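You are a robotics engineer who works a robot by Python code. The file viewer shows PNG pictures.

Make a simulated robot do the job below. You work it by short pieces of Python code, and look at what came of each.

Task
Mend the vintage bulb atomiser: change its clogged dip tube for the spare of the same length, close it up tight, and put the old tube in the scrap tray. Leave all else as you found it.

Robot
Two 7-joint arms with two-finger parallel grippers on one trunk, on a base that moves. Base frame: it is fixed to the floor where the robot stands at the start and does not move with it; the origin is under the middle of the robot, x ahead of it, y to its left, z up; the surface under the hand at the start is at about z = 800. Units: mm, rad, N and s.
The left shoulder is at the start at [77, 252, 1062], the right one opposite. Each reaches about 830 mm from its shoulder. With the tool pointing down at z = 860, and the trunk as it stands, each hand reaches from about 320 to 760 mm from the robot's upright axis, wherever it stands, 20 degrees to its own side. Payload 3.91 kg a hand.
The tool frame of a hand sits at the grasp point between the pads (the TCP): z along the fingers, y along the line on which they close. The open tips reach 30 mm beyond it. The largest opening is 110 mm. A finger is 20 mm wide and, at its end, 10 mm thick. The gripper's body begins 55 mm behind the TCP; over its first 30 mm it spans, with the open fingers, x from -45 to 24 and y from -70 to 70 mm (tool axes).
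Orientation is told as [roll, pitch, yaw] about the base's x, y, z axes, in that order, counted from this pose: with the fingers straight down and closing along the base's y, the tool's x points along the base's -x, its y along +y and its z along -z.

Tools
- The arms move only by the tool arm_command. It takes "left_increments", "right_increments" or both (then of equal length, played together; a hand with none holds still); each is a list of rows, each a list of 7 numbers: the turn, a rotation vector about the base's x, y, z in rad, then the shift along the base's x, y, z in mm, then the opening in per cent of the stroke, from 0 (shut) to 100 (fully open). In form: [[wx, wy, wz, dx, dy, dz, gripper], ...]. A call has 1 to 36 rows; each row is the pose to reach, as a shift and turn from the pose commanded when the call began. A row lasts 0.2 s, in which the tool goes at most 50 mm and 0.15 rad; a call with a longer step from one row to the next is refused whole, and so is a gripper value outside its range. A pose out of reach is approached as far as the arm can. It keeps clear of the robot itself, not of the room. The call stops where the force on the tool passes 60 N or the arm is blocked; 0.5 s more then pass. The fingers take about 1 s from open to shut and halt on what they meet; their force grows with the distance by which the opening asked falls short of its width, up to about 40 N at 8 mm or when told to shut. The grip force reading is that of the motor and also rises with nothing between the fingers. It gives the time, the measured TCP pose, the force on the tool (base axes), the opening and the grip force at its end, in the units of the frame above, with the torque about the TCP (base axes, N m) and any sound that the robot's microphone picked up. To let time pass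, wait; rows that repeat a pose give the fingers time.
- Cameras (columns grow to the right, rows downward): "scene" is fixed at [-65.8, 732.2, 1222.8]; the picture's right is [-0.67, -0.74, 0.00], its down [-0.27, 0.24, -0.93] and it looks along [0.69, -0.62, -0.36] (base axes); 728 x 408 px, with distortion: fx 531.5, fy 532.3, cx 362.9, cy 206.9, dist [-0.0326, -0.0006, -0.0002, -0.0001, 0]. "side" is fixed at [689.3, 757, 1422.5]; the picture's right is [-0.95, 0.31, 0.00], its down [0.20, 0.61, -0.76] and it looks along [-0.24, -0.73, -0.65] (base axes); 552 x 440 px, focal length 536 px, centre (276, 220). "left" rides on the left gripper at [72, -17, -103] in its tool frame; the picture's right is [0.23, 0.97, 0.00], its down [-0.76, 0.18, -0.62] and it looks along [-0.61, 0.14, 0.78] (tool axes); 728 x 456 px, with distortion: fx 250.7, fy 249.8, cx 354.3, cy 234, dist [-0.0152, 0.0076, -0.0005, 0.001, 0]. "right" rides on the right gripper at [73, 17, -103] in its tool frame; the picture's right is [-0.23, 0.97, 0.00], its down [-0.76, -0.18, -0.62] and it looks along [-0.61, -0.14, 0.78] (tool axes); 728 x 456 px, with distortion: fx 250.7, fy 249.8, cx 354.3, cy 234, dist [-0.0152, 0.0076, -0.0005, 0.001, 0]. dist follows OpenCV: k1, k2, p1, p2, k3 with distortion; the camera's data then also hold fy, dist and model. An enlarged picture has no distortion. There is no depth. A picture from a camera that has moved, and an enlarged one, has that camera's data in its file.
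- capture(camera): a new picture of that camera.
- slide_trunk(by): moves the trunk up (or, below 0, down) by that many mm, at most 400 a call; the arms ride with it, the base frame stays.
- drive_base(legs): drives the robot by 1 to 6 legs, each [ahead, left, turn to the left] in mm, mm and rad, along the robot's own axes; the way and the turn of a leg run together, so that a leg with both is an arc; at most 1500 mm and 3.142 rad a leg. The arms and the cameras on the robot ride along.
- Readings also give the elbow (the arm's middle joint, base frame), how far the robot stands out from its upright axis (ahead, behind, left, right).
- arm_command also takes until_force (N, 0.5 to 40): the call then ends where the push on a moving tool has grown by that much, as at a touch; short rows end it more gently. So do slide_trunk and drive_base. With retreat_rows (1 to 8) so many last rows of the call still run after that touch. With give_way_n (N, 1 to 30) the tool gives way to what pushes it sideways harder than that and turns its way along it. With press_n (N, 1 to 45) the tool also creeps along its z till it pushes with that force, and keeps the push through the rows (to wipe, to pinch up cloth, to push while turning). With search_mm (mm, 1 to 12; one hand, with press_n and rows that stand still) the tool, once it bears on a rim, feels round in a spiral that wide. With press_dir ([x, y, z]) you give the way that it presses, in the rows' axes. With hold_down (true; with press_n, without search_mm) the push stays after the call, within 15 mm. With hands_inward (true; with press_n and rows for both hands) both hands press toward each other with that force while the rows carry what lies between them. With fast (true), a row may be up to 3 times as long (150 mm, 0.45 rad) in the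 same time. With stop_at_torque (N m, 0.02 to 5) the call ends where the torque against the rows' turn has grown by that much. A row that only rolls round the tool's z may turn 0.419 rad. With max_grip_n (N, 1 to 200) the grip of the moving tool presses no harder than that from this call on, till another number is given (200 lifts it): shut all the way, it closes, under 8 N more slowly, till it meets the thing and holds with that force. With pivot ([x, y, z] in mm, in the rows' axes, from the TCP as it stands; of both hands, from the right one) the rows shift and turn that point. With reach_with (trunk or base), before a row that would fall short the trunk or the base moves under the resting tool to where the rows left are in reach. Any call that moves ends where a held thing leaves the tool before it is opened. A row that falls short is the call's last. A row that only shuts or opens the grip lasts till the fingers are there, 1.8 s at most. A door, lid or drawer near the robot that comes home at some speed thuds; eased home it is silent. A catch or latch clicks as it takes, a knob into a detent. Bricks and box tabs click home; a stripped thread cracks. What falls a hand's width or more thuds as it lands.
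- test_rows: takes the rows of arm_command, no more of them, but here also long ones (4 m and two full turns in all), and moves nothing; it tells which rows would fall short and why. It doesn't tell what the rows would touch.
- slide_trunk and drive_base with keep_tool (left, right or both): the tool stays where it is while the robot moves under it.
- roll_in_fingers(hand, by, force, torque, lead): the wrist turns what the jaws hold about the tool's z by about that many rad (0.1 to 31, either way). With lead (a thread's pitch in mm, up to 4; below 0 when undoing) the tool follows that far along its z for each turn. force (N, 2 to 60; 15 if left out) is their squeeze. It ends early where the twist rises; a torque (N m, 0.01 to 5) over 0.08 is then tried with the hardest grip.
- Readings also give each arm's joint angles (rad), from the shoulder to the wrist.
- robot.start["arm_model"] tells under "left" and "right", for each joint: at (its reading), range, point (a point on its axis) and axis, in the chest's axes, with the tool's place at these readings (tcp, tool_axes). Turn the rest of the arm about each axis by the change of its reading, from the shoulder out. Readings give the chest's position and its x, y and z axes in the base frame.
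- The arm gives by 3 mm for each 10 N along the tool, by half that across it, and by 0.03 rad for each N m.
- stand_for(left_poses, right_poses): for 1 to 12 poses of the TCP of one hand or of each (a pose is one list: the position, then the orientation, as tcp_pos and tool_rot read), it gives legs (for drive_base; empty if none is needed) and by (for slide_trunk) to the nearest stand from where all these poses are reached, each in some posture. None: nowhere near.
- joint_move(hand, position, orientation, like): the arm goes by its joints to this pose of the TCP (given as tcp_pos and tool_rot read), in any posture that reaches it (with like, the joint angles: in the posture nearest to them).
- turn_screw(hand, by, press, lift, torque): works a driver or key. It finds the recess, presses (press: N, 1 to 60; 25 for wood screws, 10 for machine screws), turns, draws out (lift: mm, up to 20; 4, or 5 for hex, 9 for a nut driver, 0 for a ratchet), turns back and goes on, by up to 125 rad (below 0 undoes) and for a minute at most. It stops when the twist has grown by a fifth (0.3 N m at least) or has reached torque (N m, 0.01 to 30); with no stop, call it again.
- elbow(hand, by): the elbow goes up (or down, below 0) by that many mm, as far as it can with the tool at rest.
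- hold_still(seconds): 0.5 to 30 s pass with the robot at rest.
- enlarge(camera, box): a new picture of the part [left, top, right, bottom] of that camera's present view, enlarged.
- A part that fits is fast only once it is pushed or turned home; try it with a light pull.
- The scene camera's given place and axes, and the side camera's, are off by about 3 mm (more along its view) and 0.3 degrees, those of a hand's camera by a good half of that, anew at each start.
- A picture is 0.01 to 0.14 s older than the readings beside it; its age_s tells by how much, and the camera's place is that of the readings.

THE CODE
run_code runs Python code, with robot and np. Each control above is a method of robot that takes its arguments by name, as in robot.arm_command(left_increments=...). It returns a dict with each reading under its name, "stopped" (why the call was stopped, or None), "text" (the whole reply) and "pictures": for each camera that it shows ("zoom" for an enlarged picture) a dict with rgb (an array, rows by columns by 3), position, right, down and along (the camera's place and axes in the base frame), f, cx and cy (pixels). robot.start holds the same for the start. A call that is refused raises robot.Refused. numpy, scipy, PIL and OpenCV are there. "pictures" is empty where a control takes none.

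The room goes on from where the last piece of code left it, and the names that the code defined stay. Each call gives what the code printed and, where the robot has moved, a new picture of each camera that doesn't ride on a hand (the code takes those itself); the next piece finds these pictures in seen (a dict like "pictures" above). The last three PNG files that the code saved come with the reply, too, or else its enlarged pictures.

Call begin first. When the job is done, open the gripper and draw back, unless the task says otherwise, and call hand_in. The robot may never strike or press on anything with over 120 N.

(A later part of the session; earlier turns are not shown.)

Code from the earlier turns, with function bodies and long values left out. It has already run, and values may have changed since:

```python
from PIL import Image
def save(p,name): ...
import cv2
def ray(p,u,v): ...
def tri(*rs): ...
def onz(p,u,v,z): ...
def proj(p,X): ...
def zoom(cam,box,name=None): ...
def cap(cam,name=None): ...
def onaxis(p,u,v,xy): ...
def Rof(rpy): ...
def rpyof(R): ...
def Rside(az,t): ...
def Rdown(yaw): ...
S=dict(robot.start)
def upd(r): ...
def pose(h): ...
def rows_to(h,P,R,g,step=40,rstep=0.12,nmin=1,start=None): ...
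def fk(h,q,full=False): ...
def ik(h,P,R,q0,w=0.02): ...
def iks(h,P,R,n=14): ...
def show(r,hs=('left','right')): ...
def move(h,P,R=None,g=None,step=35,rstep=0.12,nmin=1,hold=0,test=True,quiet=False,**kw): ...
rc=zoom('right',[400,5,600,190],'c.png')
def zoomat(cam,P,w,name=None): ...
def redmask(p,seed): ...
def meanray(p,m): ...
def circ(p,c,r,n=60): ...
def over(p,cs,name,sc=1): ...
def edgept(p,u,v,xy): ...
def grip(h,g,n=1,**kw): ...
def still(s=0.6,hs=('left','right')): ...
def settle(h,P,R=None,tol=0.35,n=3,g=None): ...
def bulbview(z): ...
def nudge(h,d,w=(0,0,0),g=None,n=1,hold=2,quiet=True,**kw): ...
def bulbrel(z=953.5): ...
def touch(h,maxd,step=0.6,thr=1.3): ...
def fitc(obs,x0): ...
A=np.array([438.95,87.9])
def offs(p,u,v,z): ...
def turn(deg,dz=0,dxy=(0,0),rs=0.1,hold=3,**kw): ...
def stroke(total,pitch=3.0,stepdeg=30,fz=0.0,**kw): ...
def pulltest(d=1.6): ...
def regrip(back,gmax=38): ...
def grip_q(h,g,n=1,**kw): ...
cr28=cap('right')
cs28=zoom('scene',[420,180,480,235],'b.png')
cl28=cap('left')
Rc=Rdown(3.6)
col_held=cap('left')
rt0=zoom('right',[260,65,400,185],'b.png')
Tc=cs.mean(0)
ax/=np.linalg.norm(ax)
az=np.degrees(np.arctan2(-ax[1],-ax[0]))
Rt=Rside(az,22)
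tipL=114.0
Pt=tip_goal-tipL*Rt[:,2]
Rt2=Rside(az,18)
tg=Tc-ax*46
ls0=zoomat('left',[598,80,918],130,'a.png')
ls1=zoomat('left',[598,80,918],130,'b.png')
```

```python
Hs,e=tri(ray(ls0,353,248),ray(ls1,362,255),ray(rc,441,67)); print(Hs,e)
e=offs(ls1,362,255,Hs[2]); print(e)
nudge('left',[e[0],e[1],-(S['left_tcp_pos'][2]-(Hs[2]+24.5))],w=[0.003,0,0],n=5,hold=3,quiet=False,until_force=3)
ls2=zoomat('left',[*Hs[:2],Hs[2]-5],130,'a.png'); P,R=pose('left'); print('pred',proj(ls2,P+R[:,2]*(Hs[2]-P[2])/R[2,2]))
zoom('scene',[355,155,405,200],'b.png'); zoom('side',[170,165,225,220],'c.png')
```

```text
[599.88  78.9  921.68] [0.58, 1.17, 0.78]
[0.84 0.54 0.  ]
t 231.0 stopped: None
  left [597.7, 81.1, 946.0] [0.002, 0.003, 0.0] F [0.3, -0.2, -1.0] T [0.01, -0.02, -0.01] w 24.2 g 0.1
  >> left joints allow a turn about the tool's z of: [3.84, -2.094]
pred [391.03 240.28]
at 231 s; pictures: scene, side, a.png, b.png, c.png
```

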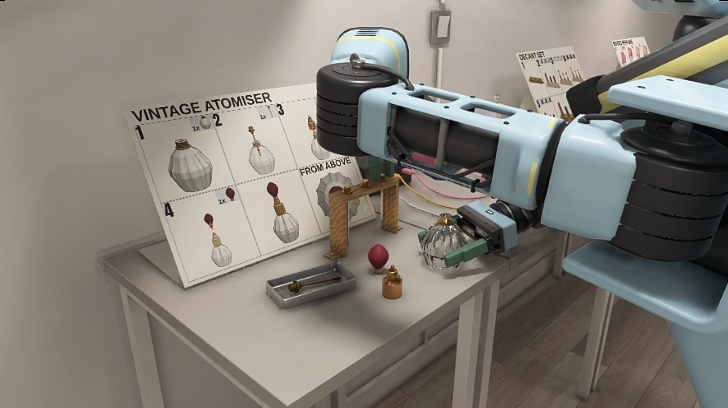

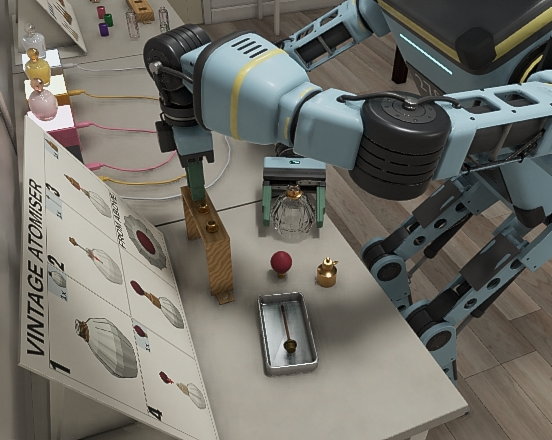

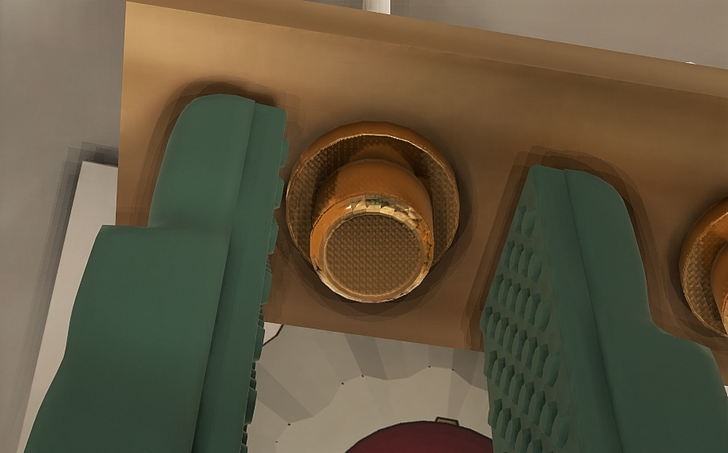

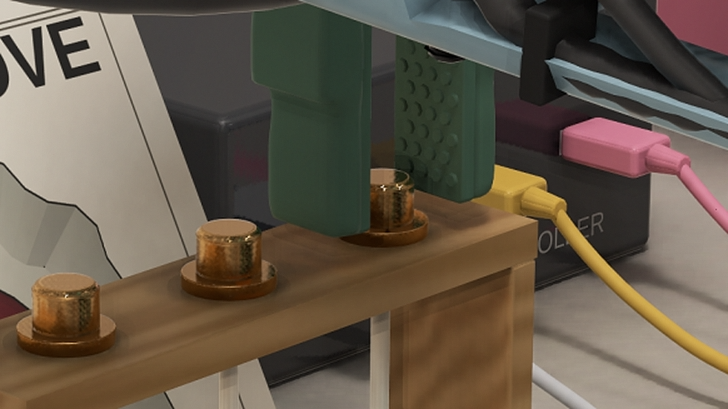

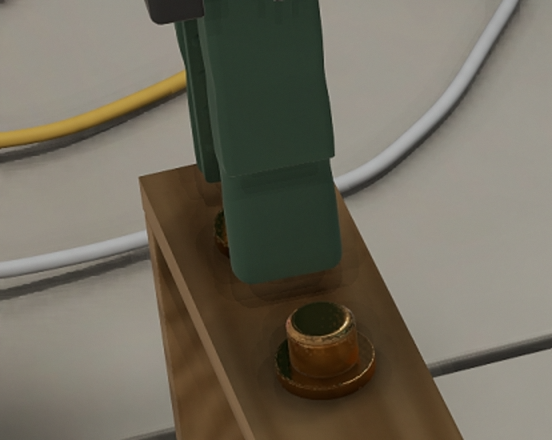

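```python
e=offs(ls2,372,254,Hs[2]); print(e)
nudge('left',[e[0]*0.8,e[1],-0.8],quiet=False,hold=3)
grip_q('left',17,1); grip_q('left',0,3,max_grip_n=7); grip('left',0,4,max_grip_n=20)
new_pose=pose('left'); ls3=zoomat('left',[*Hs[:2],Hs[2]-5],130,'a.png')
r=nudge('left',[0,0,10],n=4,quiet=False,until_force=6)
if not r['stopped']: r=nudge('left',[0,0,86],n=12,quiet=False,until_force=4)
zoom('scene',[335,100,435,220],'b.png'); zoomat('left',pose('left')[0]-[0,0,70],170,'c.png')
```

```text
[ 2.09 -1.59  0.  ]
t 231.9 stopped: None
  left [599.6, 77.2, 945.3] [0.002, 0.003, 0.0] F [0.2, 0.4, -0.2] T [-0.01, 0.01, -0.01] w 24.2 g 0.1
  >> left joints allow a turn about the tool's z of: [3.84, -2.094]
t 235.5 stopped: None
  left [599.7, 78.9, 944.8] [0.002, 0.001, 0.0] F [1.5, 0.3, 0.7] T [0.01, 0.0, -0.03] w 12.0 g 17.3
  >> left joints allow a turn about the tool's z of: [3.84, -2.094]
t 236.9 stopped: None
  left [599.5, 79.2, 956.4] [0.002, 0.001, 0.0] F [0.2, -0.1, -0.3] T [0.01, 0.02, -0.02] w 12.0 g 16.5
  >> left joints allow a turn about the tool's z of: [3.84, -2.094]
t 240.9 stopped: None
  left [599.7, 77.2, 1041.6] [0.002, 0.001, 0.0] F [1.1, 1.1, -0.2] T [0.01, 0.01, -0.04] w 12.0 g 17.1
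  >> left joints allow a turn about the tool's z of: [3.84, -2.094]
at 241 s; pictures: scene, side, a.png, b.png, c.png
```

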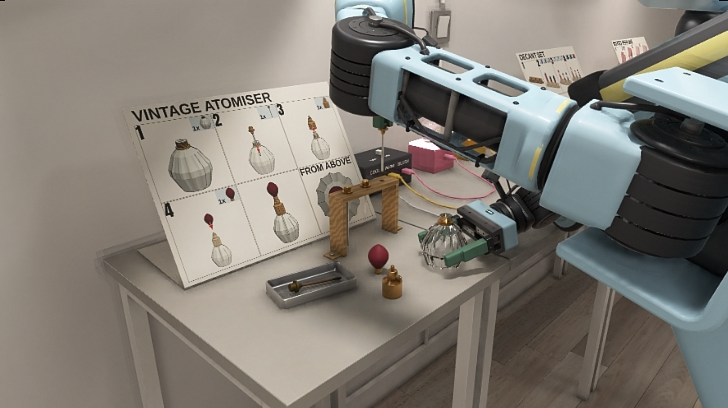

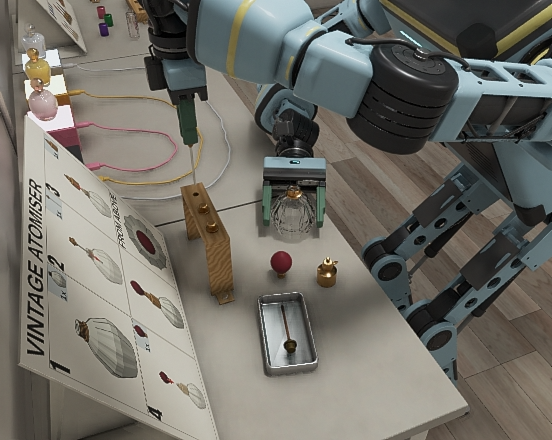

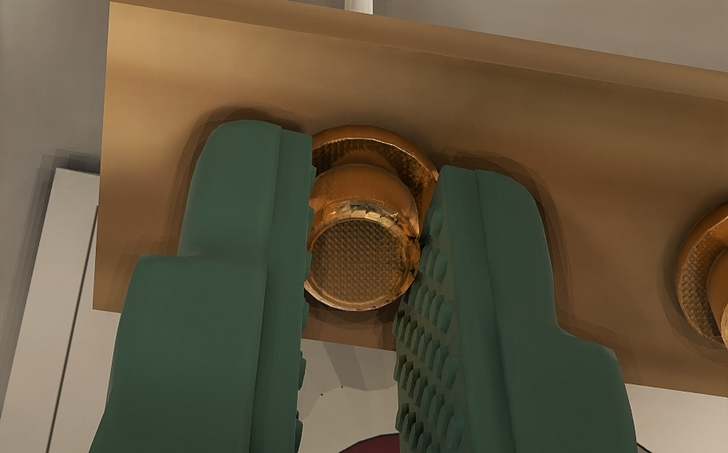

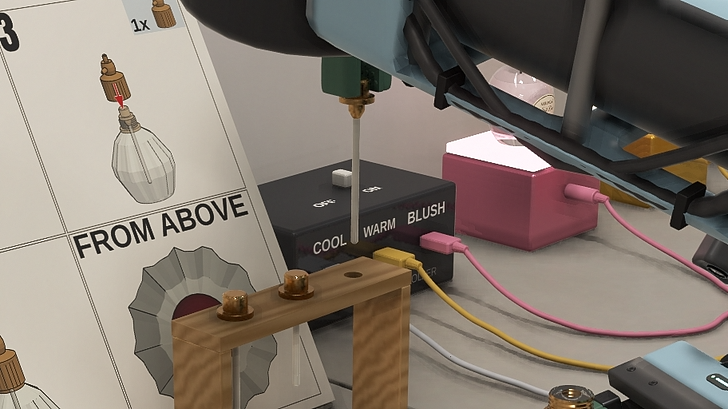

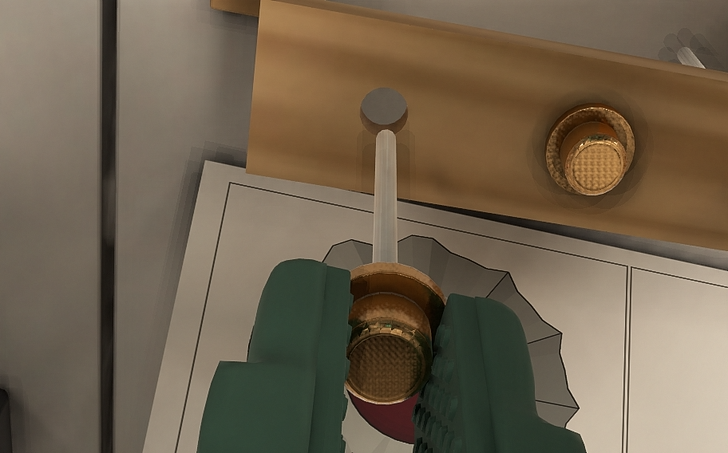

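```python
move('left',[439,88,1035],Rdown(0),step=25,quiet=True,hold=1)
move('left',[439,88,1011],Rdown(0),step=6,hold=3,until_force=3)
new_r=zoom('right',[220,0,440,170],'a.png'); new_s=zoom('scene',[400,135,500,235],'b.png'); new_l=zoomat('left',[*A,893],70,'c.png')
```

```text
t 244.4 stopped: None
  left [440.0, 86.9, 1012.1] [0.002, 0.001, 0.0] F [0.2, -0.8, 0.0] T [-0.01, 0.0, 0.0] w 12.0 g 16.1
  >> left joints allow a turn about the tool's z of: [4.363, -1.571]
at 244 s; pictures: scene, side, a.png, b.png, c.png
```

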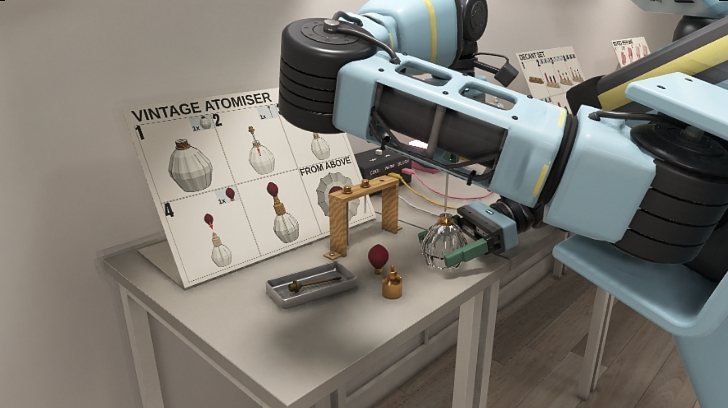

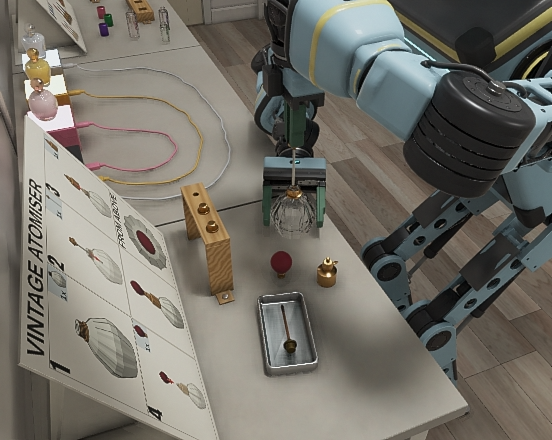

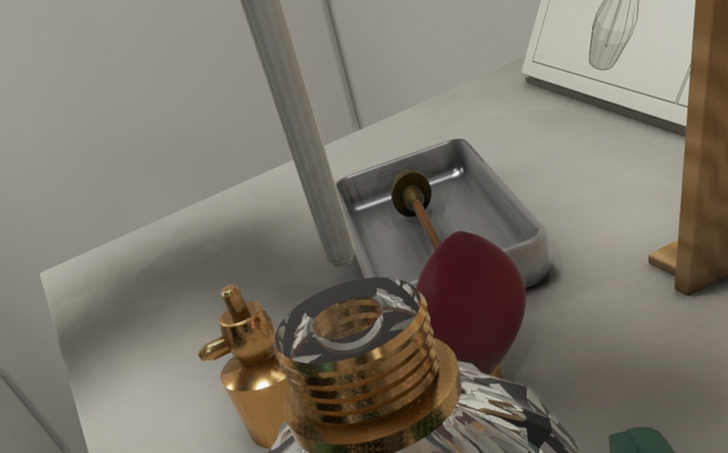

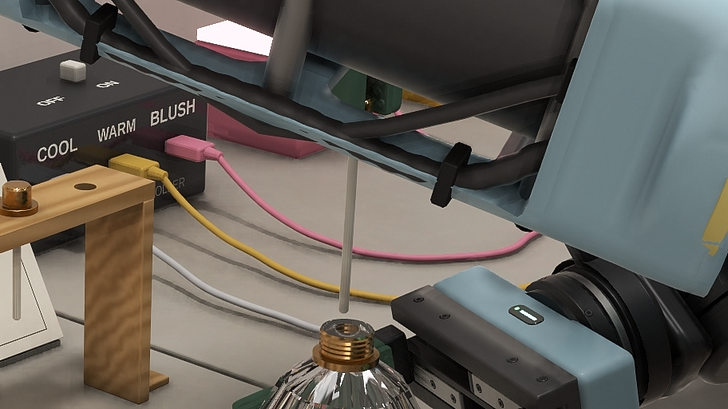

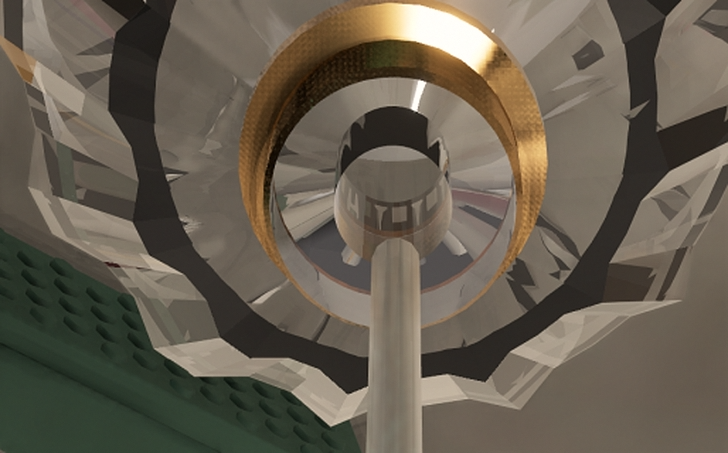

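```python
tip,e1=tri(ray(new_r,342,259),ray(new_l,395,254)); hole,e2=tri(ray(new_r,348,321),ray(new_l,393,205)); print(tip,e1,hole,e2)
d=hole-tip
nudge('left',[d[0],d[1],0],quiet=False)
r=nudge('left',[0,0,-20],n=8,quiet=False,until_force=2.5)
a=zoom('right',[220,0,440,170])
if not r['stopped']:
    r=nudge('left',[0,0,-(S['left_tcp_pos'][2]-937)],n=10,quiet=False,until_force=2.5)
b=zoom('right',[220,0,440,170]); Image.fromarray(np.vstack([a['rgb'],b['rgb']])).save('a.png')
zoom('scene',[420,180,480,235],'b.png'); new_l2=zoomat('left',[*A,893],110,'c.png')
```

```text
[440.02  90.06 897.27] [1.19, 1.19] [438.28  89.6  889.64] [1.0, 1.0]
t 245.1 stopped: None
  left [438.9, 87.2, 1012.4] [0.002, 0.001, 0.0] F [0.2, 0.1, -0.3] T [-0.01, -0.04, 0.02] w 12.0 g 17.0
  >> left joints allow a turn about the tool's z of: [4.363, -1.571]
t 247.3 stopped: None
  left [438.5, 87.1, 992.1] [0.002, 0.001, 0.0] F [0.6, -0.5, -0.1] T [-0.01, -0.01, 0.01] w 12.0 g 17.2
  >> left joints allow a turn about the tool's z of: [4.363, -1.571]
t 250.1 stopped: None
  left [437.4, 87.5, 937.6] [0.002, 0.001, 0.0] F [0.7, 0.0, 0.1] T [0.01, -0.01, 0.0] w 12.0 g 17.5
  >> left joints allow a turn about the tool's z of: [4.363, -1.571]
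at 250 s; pictures: scene, side, a.png, b.png, c.png
```

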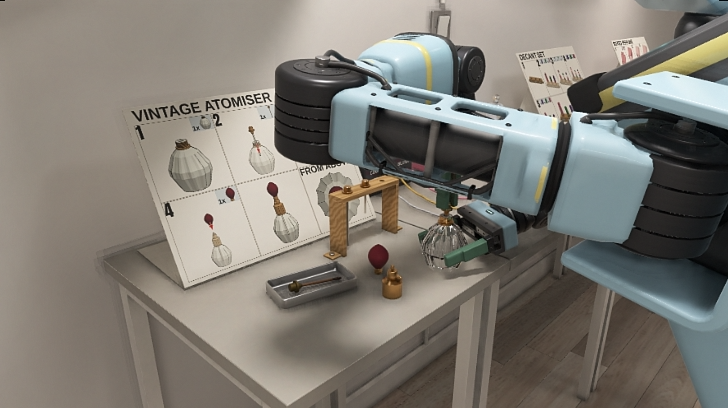

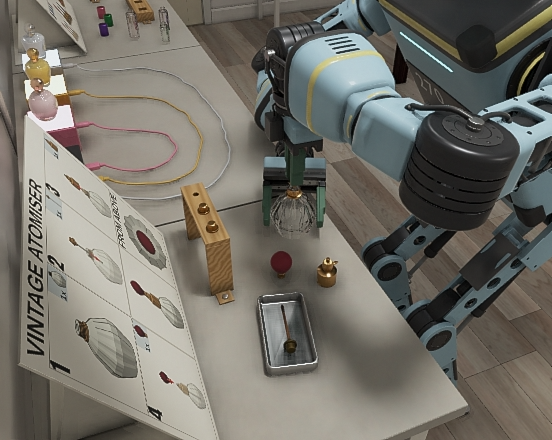

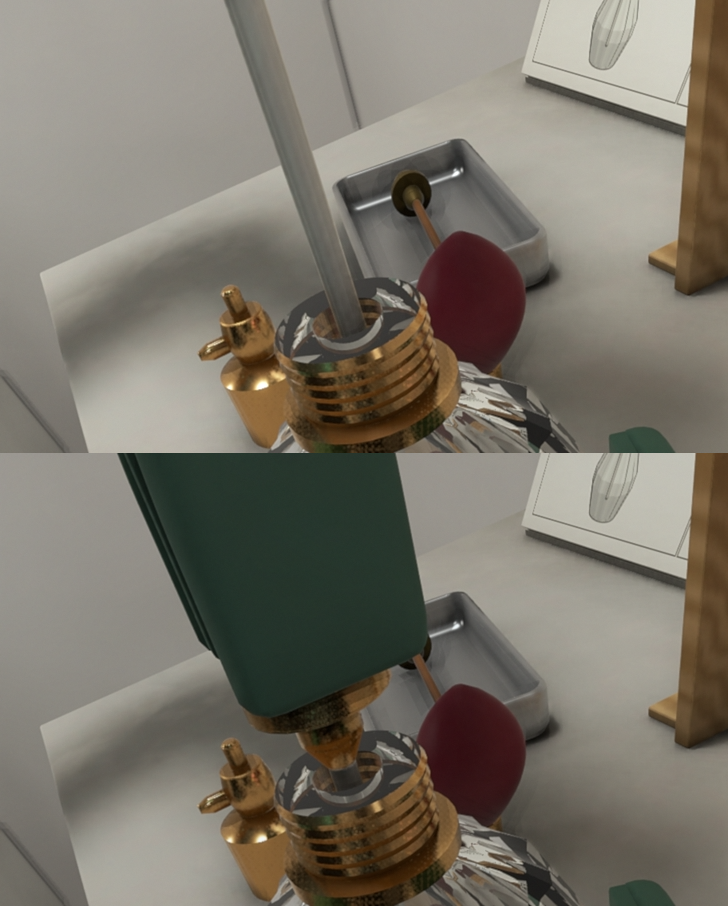

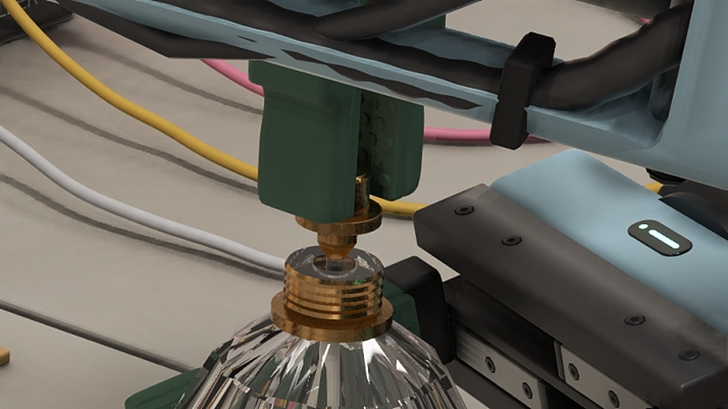

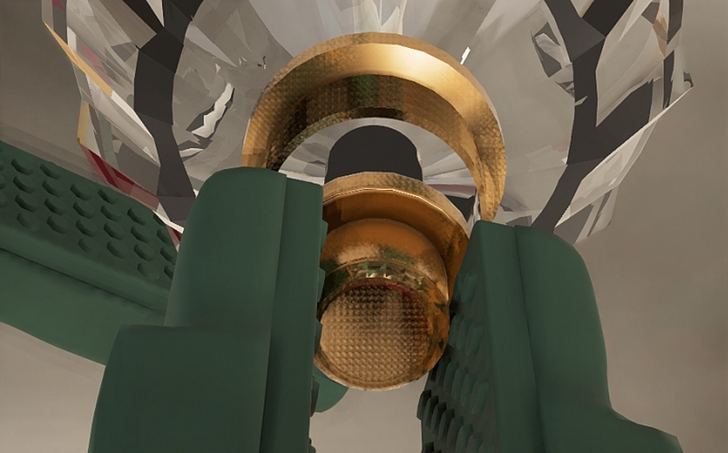

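```python
r=nudge('left',[0.6,0.2,-8],n=5,quiet=False,until_force=3)
touch('left',7,step=0.8,thr=3.0)
zoom('right',[240,40,420,185],'a.png'); zoom('scene',[420,180,480,235],'b.png')
```

```text
t 251.7 stopped: None
  left [439.0, 87.3, 928.6] [0.0, 0.003, 0.0] F [-0.9, -1.3, -1.0] T [0.0, 0.05, -0.01] w 12.0 g 17.5
  >> left joints allow a turn about the tool's z of: [4.363, -1.571]
  z [439.3, 87.1, 928.1] dF [-1.   0.1  1.2]
  z [438.4, 88.4, 927.9] dF [2.2 1.5 0.1]
  z [437.6, 88.0, 926.4] dF [2.3 1.3 1.2]
  z [437.9, 88.5, 926.4] dF [1.7 0.1 3.2]
at 256 s; pictures: scene, side, a.png, b.png
```

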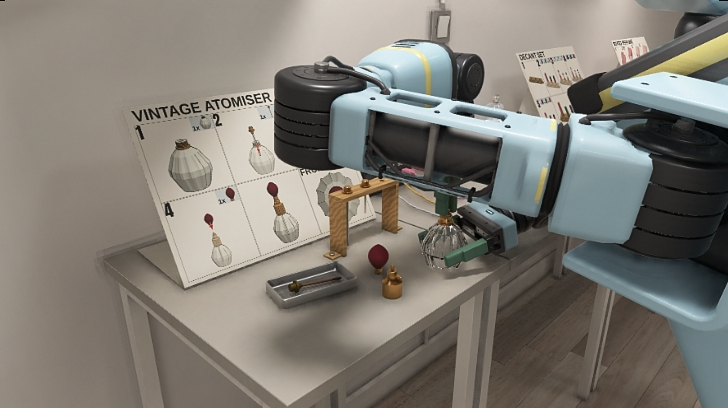

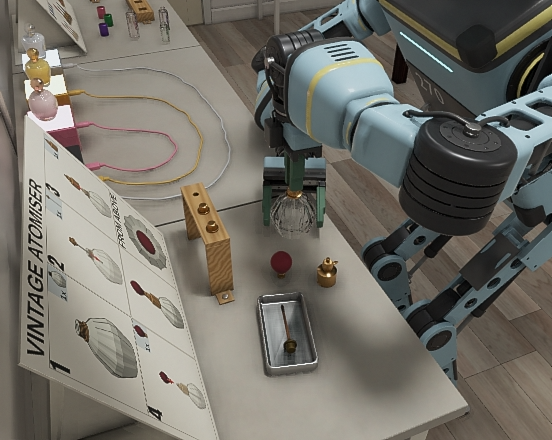

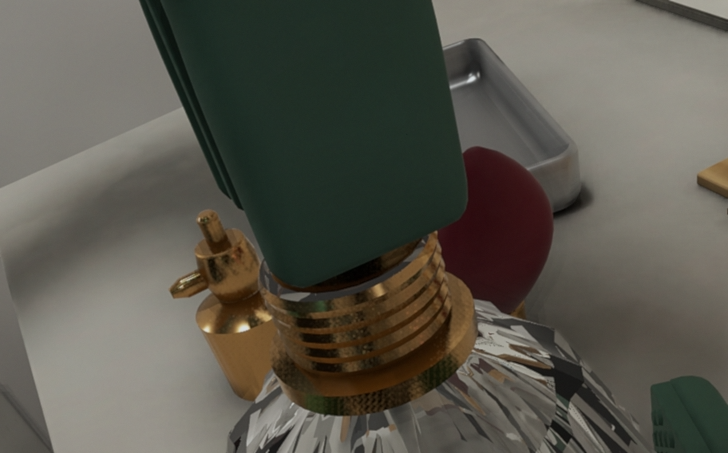

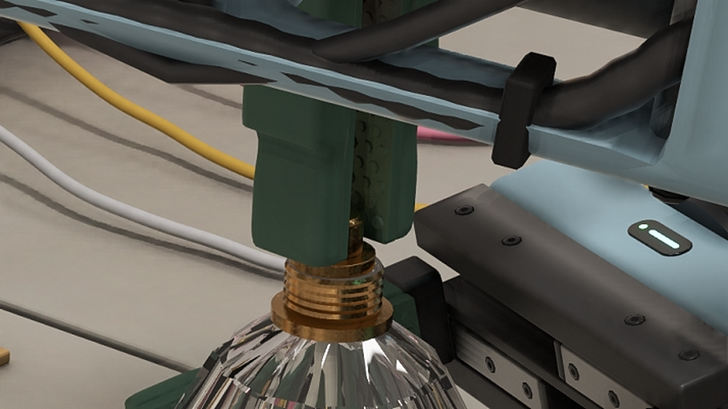

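```python
grip_q('left',0,2,max_grip_n=6); grip('left',26,2)
nudge('left',[0,0,40],n=4,quiet=False)
rt1=zoom('right',[260,65,400,185]); Image.fromarray(np.vstack([rt0['rgb'],rt1['rgb']])).save('a.png')
zoomat('left',[*A,895],110,'b.png')
```

```text
t 257.2 stopped: None
  left [438.3, 87.7, 926.1] [0.0, 0.001, 0.0] F [0.4, 0.1, -0.5] T [-0.01, -0.02, 0.0] w 28.2 g 0.1
  >> left joints allow a turn about the tool's z of: [4.363, -1.571]
t 258.5 stopped: None
  left [437.7, 87.8, 966.1] [0.0, 0.001, 0.0] F [-0.3, 1.0, 0.4] T [0.08, -0.04, 0.02] w 28.2 g 0.2
  >> left joints allow a turn about the tool's z of: [4.363, -1.571]
at 259 s; pictures: scene, side, a.png, b.png
```

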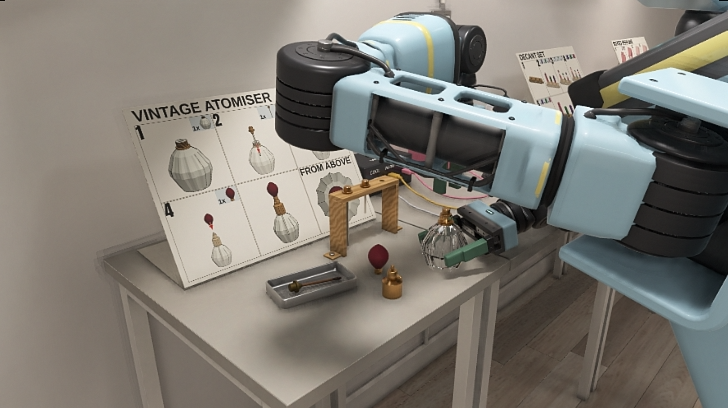

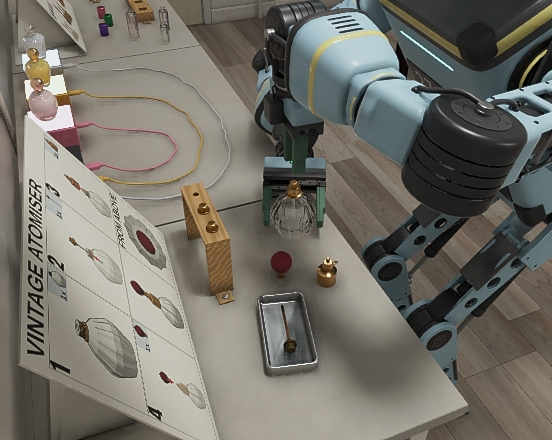

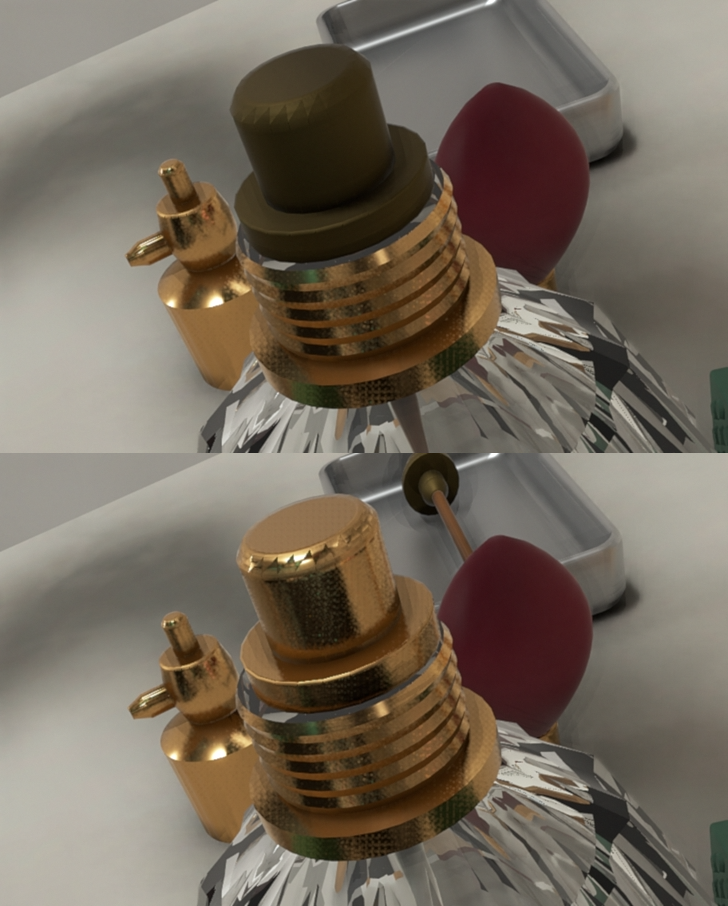

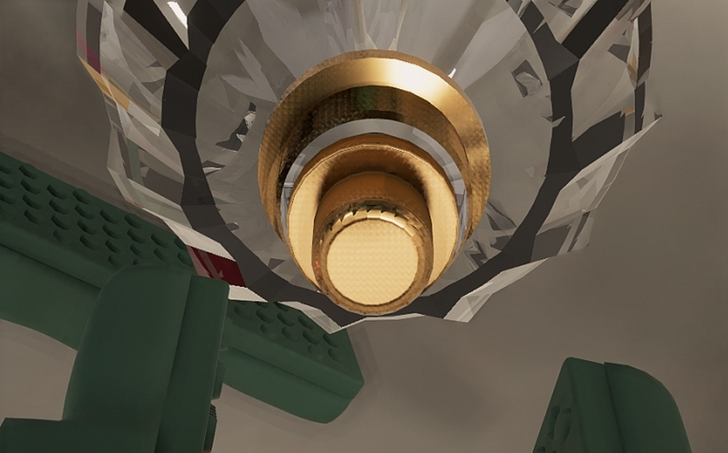

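```python
move('left',[428.3,220.3,965],Rc,g=44,quiet=True)
move('left',[428.3,220.3,880],Rc,step=20,quiet=True,hold=1)
move('left',[428.3,220.3,837.5],Rc,step=8,hold=3,until_force=4)
BOX=[265,95,465,220]
lk=zoom('left',BOX,'a.png'); P,R=pose('left'); print('pred',proj(lk,P+R[:,2]*(850.3-P[2])/R[2,2]))
now=cap('left')
def crop(p,b,s=4): return cv2.resize(np.asarray(p['rgb'])[b[1]:b[3],b[0]:b[2]],None,fx=s,fy=s,interpolation=cv2.INTER_CUBIC)
Image.fromarray(np.hstack([crop(col_held,[310,110,410,220],5),crop(now,[310,110,410,220],5)])).save('b.png')
```

```text
t 263.6 stopped: None
  left [429.8, 220.7, 837.8] [0.004, 0.004, 0.067] F [-0.9, 0.4, 0.0] T [-0.01, 0.02, -0.02] w 48.3 g 0.0
  >> left joints allow a turn about the tool's z of: [4.189, -1.745]
pred [311.86 510.86]
at 264 s; pictures: scene, side, a.png, b.png
```

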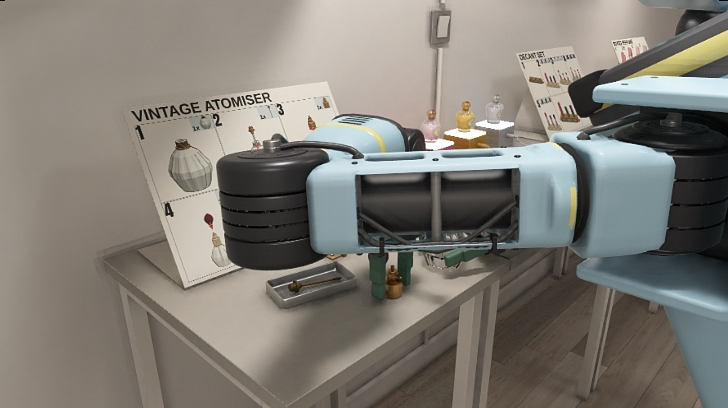

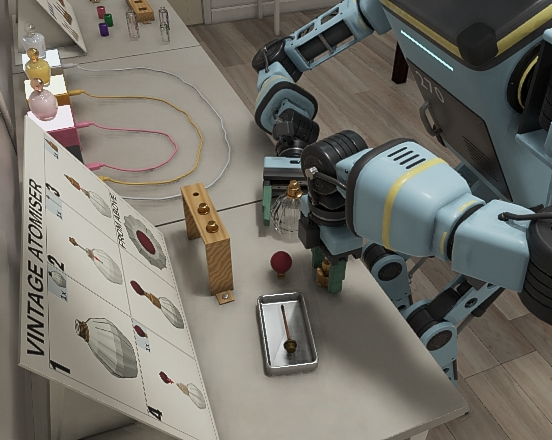

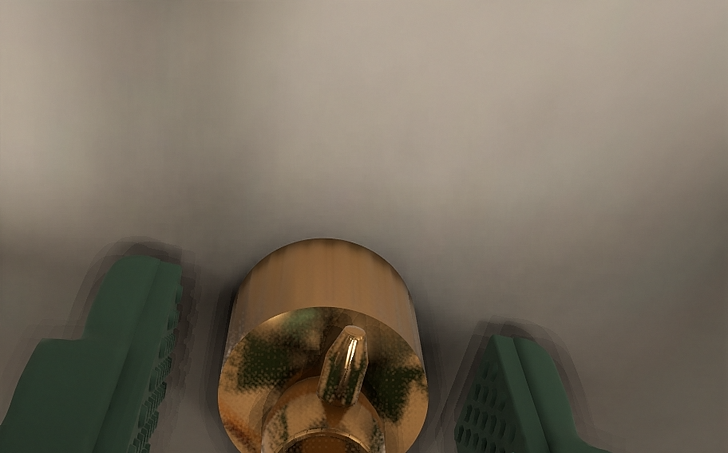

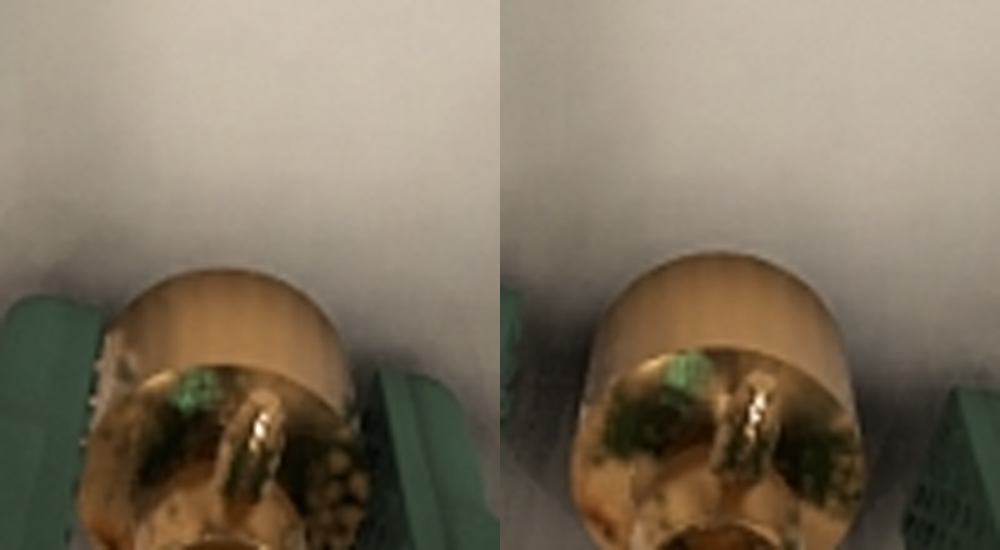

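```python
def shift(ref,cur,b,m=12,s=4):
    t=crop(ref,b,s); big=crop(cur,[b[0]-m,max(b[1]-m,0),b[2]+m,b[3]+m],s)
    res=cv2.matchTemplate(big,t,cv2.TM_CCOEFF_NORMED); _,mx,_,loc=cv2.minMaxLoc(res)
    return np.array([loc[0]/s-m,loc[1]/s-min(m,b[1])]),mx
cb=[335,156,376,245]
nudge('left',[0,0,-0.6])
for i in range(4):
    now=cap('left'); sft,mx=shift(col_held,now,cb)
    c=np.array([355.,195.]); d=onz(now,*(c+sft),828)-onz(now,*c,828); print(sft,round(mx,2),d,S['left_tcp_pos'])
    if np.linalg.norm(d)<0.4: break
    nudge('left',[d[0]*0.85,d[1]*0.85,0],hold=3)
grip_q('left',33,1); grip_q('left',0,3,max_grip_n=7); grip('left',0,4,max_grip_n=38)
now=cap('left'); print(shift(col_held,now,cb))
nudge('left',[0,0,20],n=3,quiet=False)
now=cap('left'); print(shift(col_held,now,cb))
Image.fromarray(np.hstack([crop(col_held,[305,145,405,255],5),crop(now,[305,145,405,255],5)])).save('b.png')
```

```text
[-0.75 -2.  ] 0.92 [-0.98 -0.69  0.  ] [429.4, 219.9, 835.5]
[ 0.25 -0.25] 0.91 [-0.18  0.08  0.  ] [428.3, 220.4, 835.6]
t 268.7 stopped: None
  left [429.0, 220.2, 836.7] [0.004, 0.001, 0.065] F [-1.1, -0.5, -0.1] T [0.0, 0.05, 0.02] w 30.2 g 37.7
  >> left joints allow a turn about the tool's z of: [4.189, -1.571]
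(array([ 0. , -0.5]), 0.9755129218101501)
t 269.8 stopped: None
  left [429.4, 221.1, 856.7] [0.005, 0.001, 0.065] F [0.1, 0.4, -0.5] T [-0.03, -0.02, 0.04] w 30.2 g 37.1
  >> left joints allow a turn about the tool's z of: [4.189, -1.571]
(array([ 0.  , -0.75]), 0.7957451939582825)
at 270 s; pictures: scene, side, b.png
```

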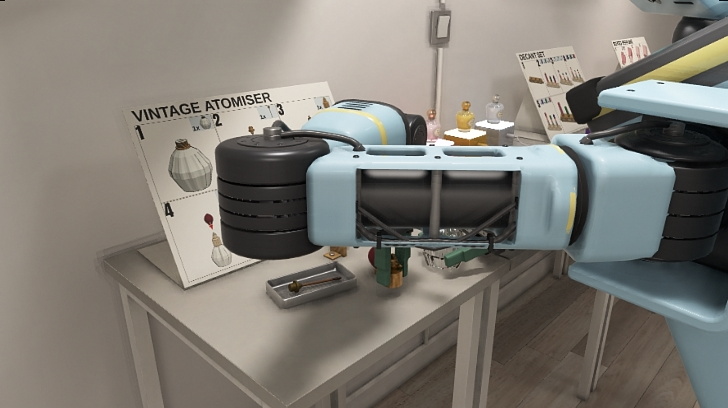

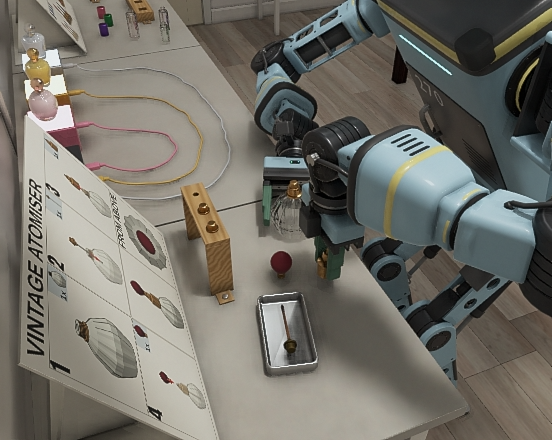

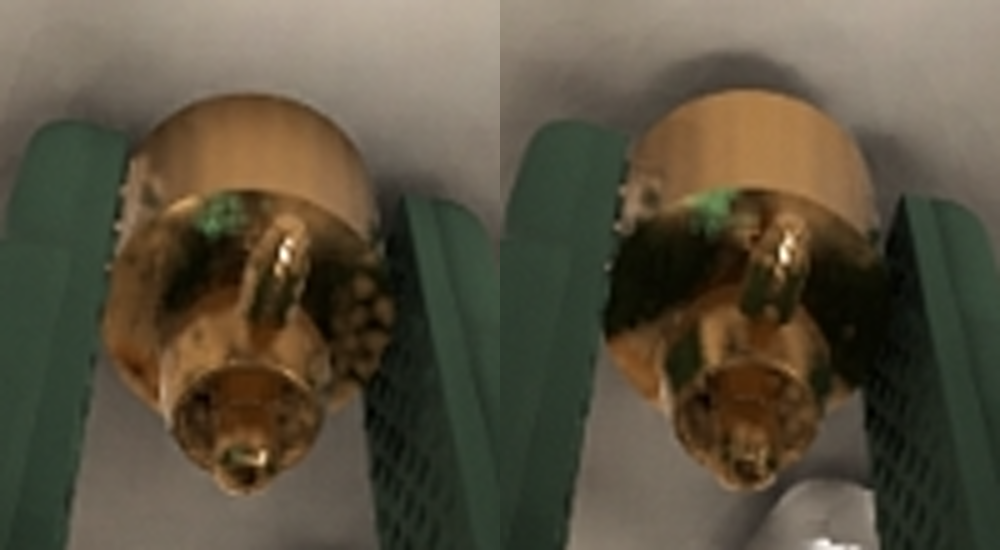

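```python
move('left',[429,220,975],Rc,quiet=True)
move('left',[438.8,87.7,975],Rc,quiet=True,step=30)
move('left',[438.8,87.7,951.3],Rc,step=8,hold=3,until_force=3)
def cmpcollar():
    r_=cap('right'); s_=zoom('scene',[420,180,480,235]); l_=cap('left')
    print('right',shift(cr28,r_,[228,12,362,70],m=10),'neck',shift(cr28,r_,[298,140,368,172],m=6),'scene',shift(cs28,s_,[235,90,412,190],m=25,s=1),'left',shift(cl28,l_,[325,130,385,160],m=8))
    Image.fromarray(np.hstack([crop(cr28,[210,0,400,180],3),crop(r_,[210,0,400,180],3)])).save('a.png')
    Image.fromarray(np.hstack([crop(cl28,[305,115,405,255],5),crop(l_,[305,115,405,255],5)])).save('b.png')
    Image.fromarray(np.hstack([crop(cs28,[180,0,500,400],1),crop(s_,[180,0,500,400],1)])).save('c.png')
cmpcollar()
```

```text
t 274.2 stopped: None
  left [439.0, 87.2, 951.3] [-0.006, 0.003, 0.066] F [-0.2, 0.4, -0.6] T [0.0, -0.02, -0.01] w 30.2 g 38.1
  >> left joints allow a turn about the tool's z of: [4.538, -1.745]
right (array([4., 3.]), 0.9472748637199402) neck (array([ 0. , -0.5]), 0.9840155839920044) scene (array([3., 5.]), 0.8950745463371277) left (array([1.25, 0.25]), 0.9627107381820679)
at 274 s; pictures: scene, side, a.png, b.png, c.png
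```

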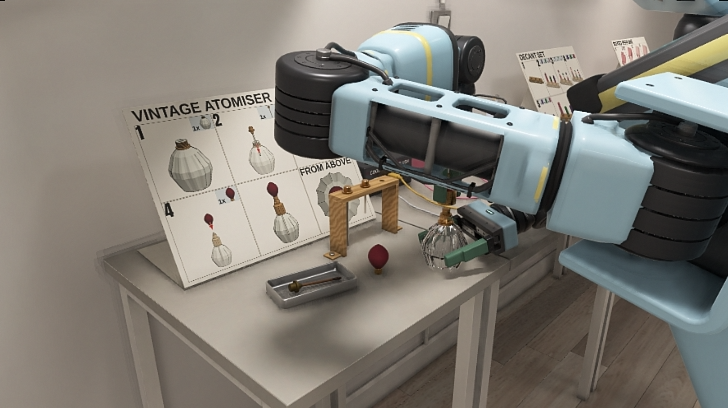

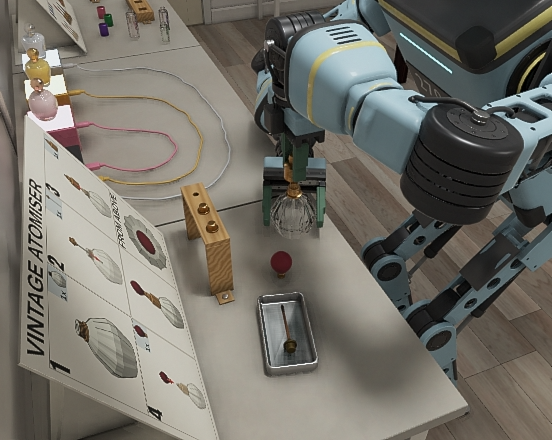

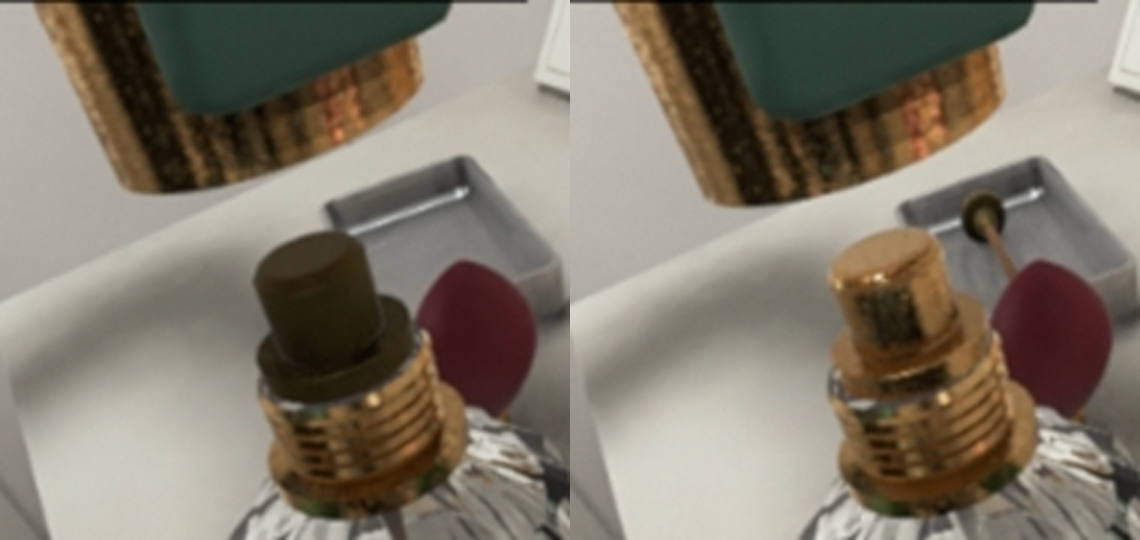

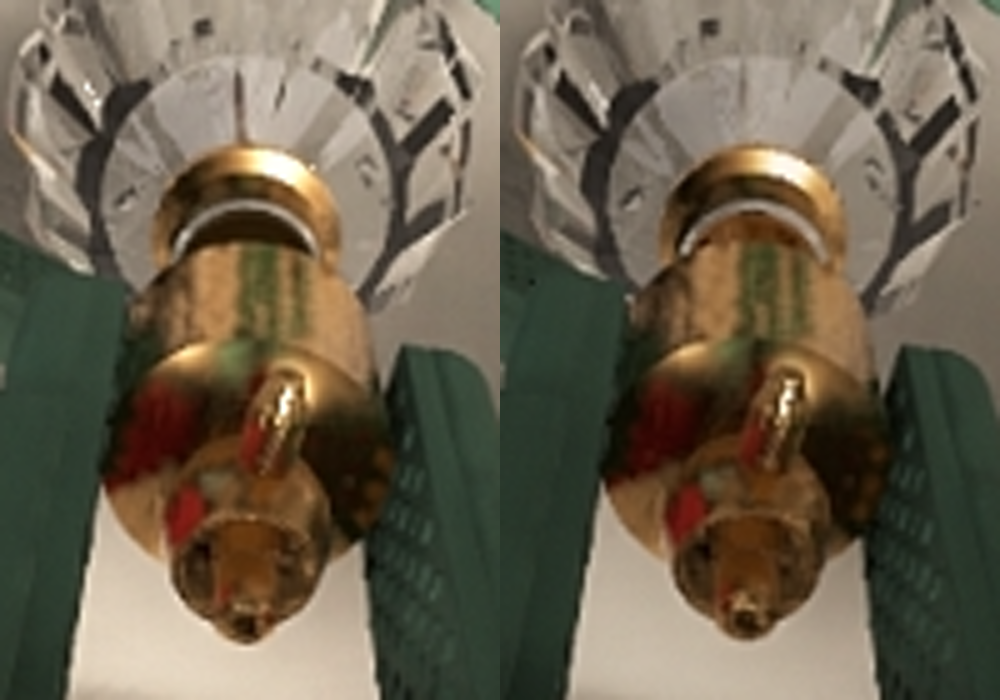

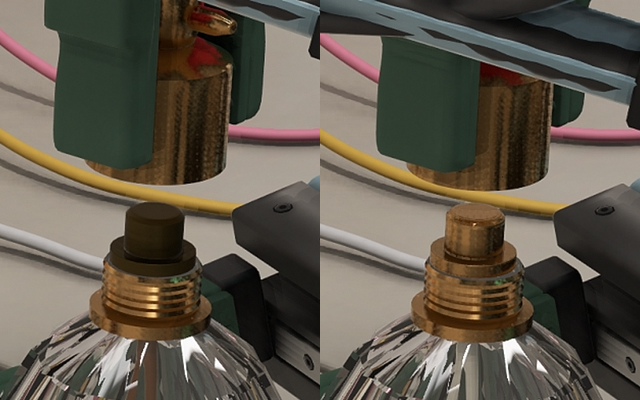

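```python
nudge('left',[-0.3,0.9,0],w=[0.004,0,0],hold=3,quiet=False)
cmpcollar()
r=nudge('left',[0,0,-17],n=8,quiet=False,until_force=3)
if not r['stopped']: r=nudge('left',[0,0,-9],n=6,quiet=False,until_force=3)
if not r['stopped']: touch('left',7,step=0.8,thr=3.0)
cap('right','a.png'); zoom('side',[260,160,330,230],'b.png'); zoom('scene',[420,180,480,235],'c.png')
```

```text
t 275.1 stopped: None
  left [438.8, 87.3, 952.5] [-0.006, 0.003, 0.066] F [0.3, -0.4, 0.4] T [0.0, 0.0, 0.0] w 30.2 g 37.3
  >> left joints allow a turn about the tool's z of: [4.538, -1.745]
right (array([4.75, 1.25]), 0.9613572359085083) neck (array([ 0. , -0.5]), 0.9850034117698669) scene (array([-1.,  5.]), 0.8837586641311646) left (array([ 0.5 , -0.75]), 0.9656655192375183)
t 277.3 stopped: None
  left [439.7, 88.3, 935.0] [-0.006, 0.003, 0.066] F [0.2, -0.8, -1.4] T [0.01, -0.04, 0.03] w 30.2 g 37.3
  >> left joints allow a turn about the tool's z of: [4.538, -1.745]
t 279.0 stopped: stopped in row 6 (left hand): the force on the tool changed by as much as was asked; the commanded pose now lies on the row's line, as far along as the tool got
  left [438.6, 89.3, 929.6] [-0.006, 0.003, 0.066] F [-0.3, -0.8, -0.3] T [-0.03, -0.01, 0.0] w 30.2 g 37.4
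  >> left joints allow a turn about the tool's z of: [4.538, -1.396] | stopped in row 6 (left hand): the force on the tool changed by as much as was asked; the commanded pose now lies on the row's line, as far along as the tool got
at 279 s; pictures: scene, side, a.png, b.png, c.png
```

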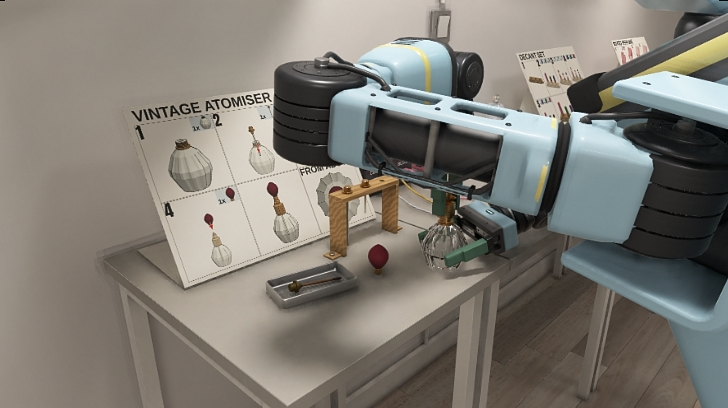

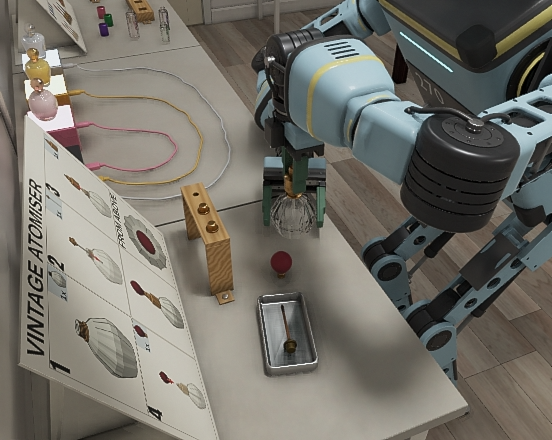

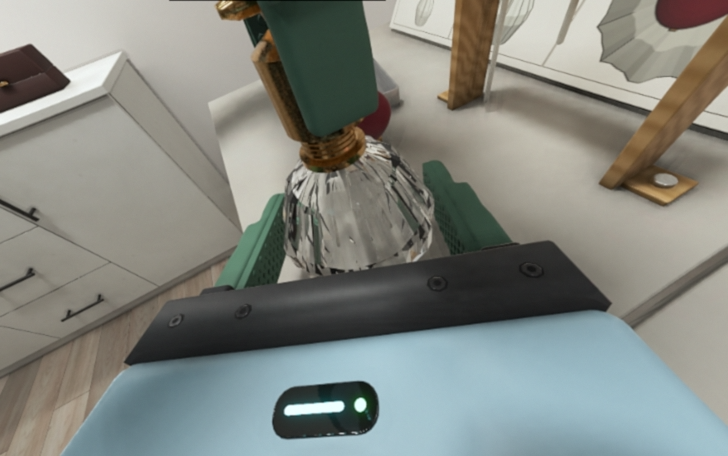

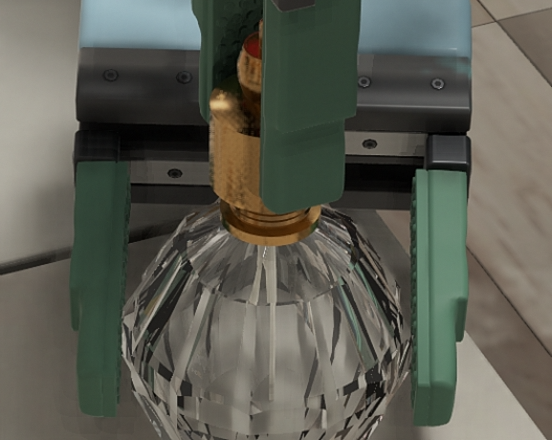

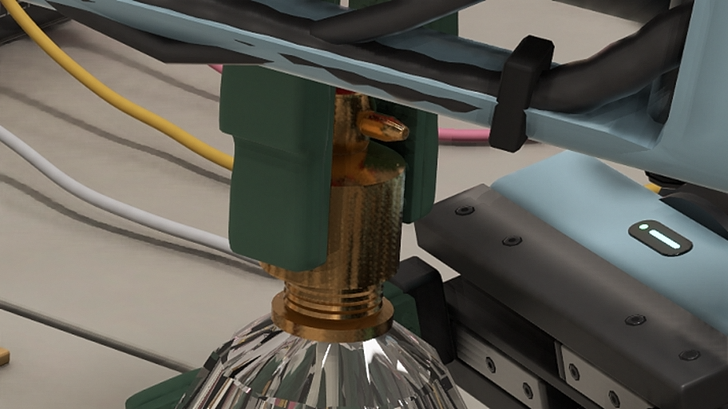

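```python
nudge('left',[-0.9,0,0.5],hold=3,quiet=False)
touch('left',12,step=0.8,thr=3.0)
cap('right','a.png'); zoom('side',[260,160,330,230],'b.png'); zoom('scene',[420,180,480,235],'c.png')
```

```text
t 279.8 stopped: None
  left [438.6, 89.2, 929.6] [-0.006, 0.003, 0.066] F [0.3, 0.0, -0.1] T [0.01, 0.05, -0.01] w 30.2 g 37.4
  >> left joints allow a turn about the tool's z of: [4.538, -1.396]
  z [438.6, 89.3, 929.6] dF [1.  1.1 0.5]
  z [438.6, 89.2, 929.6] dF [1.1 0.7 3.8]
at 282 s; pictures: scene, side, a.png, b.png, c.png
```

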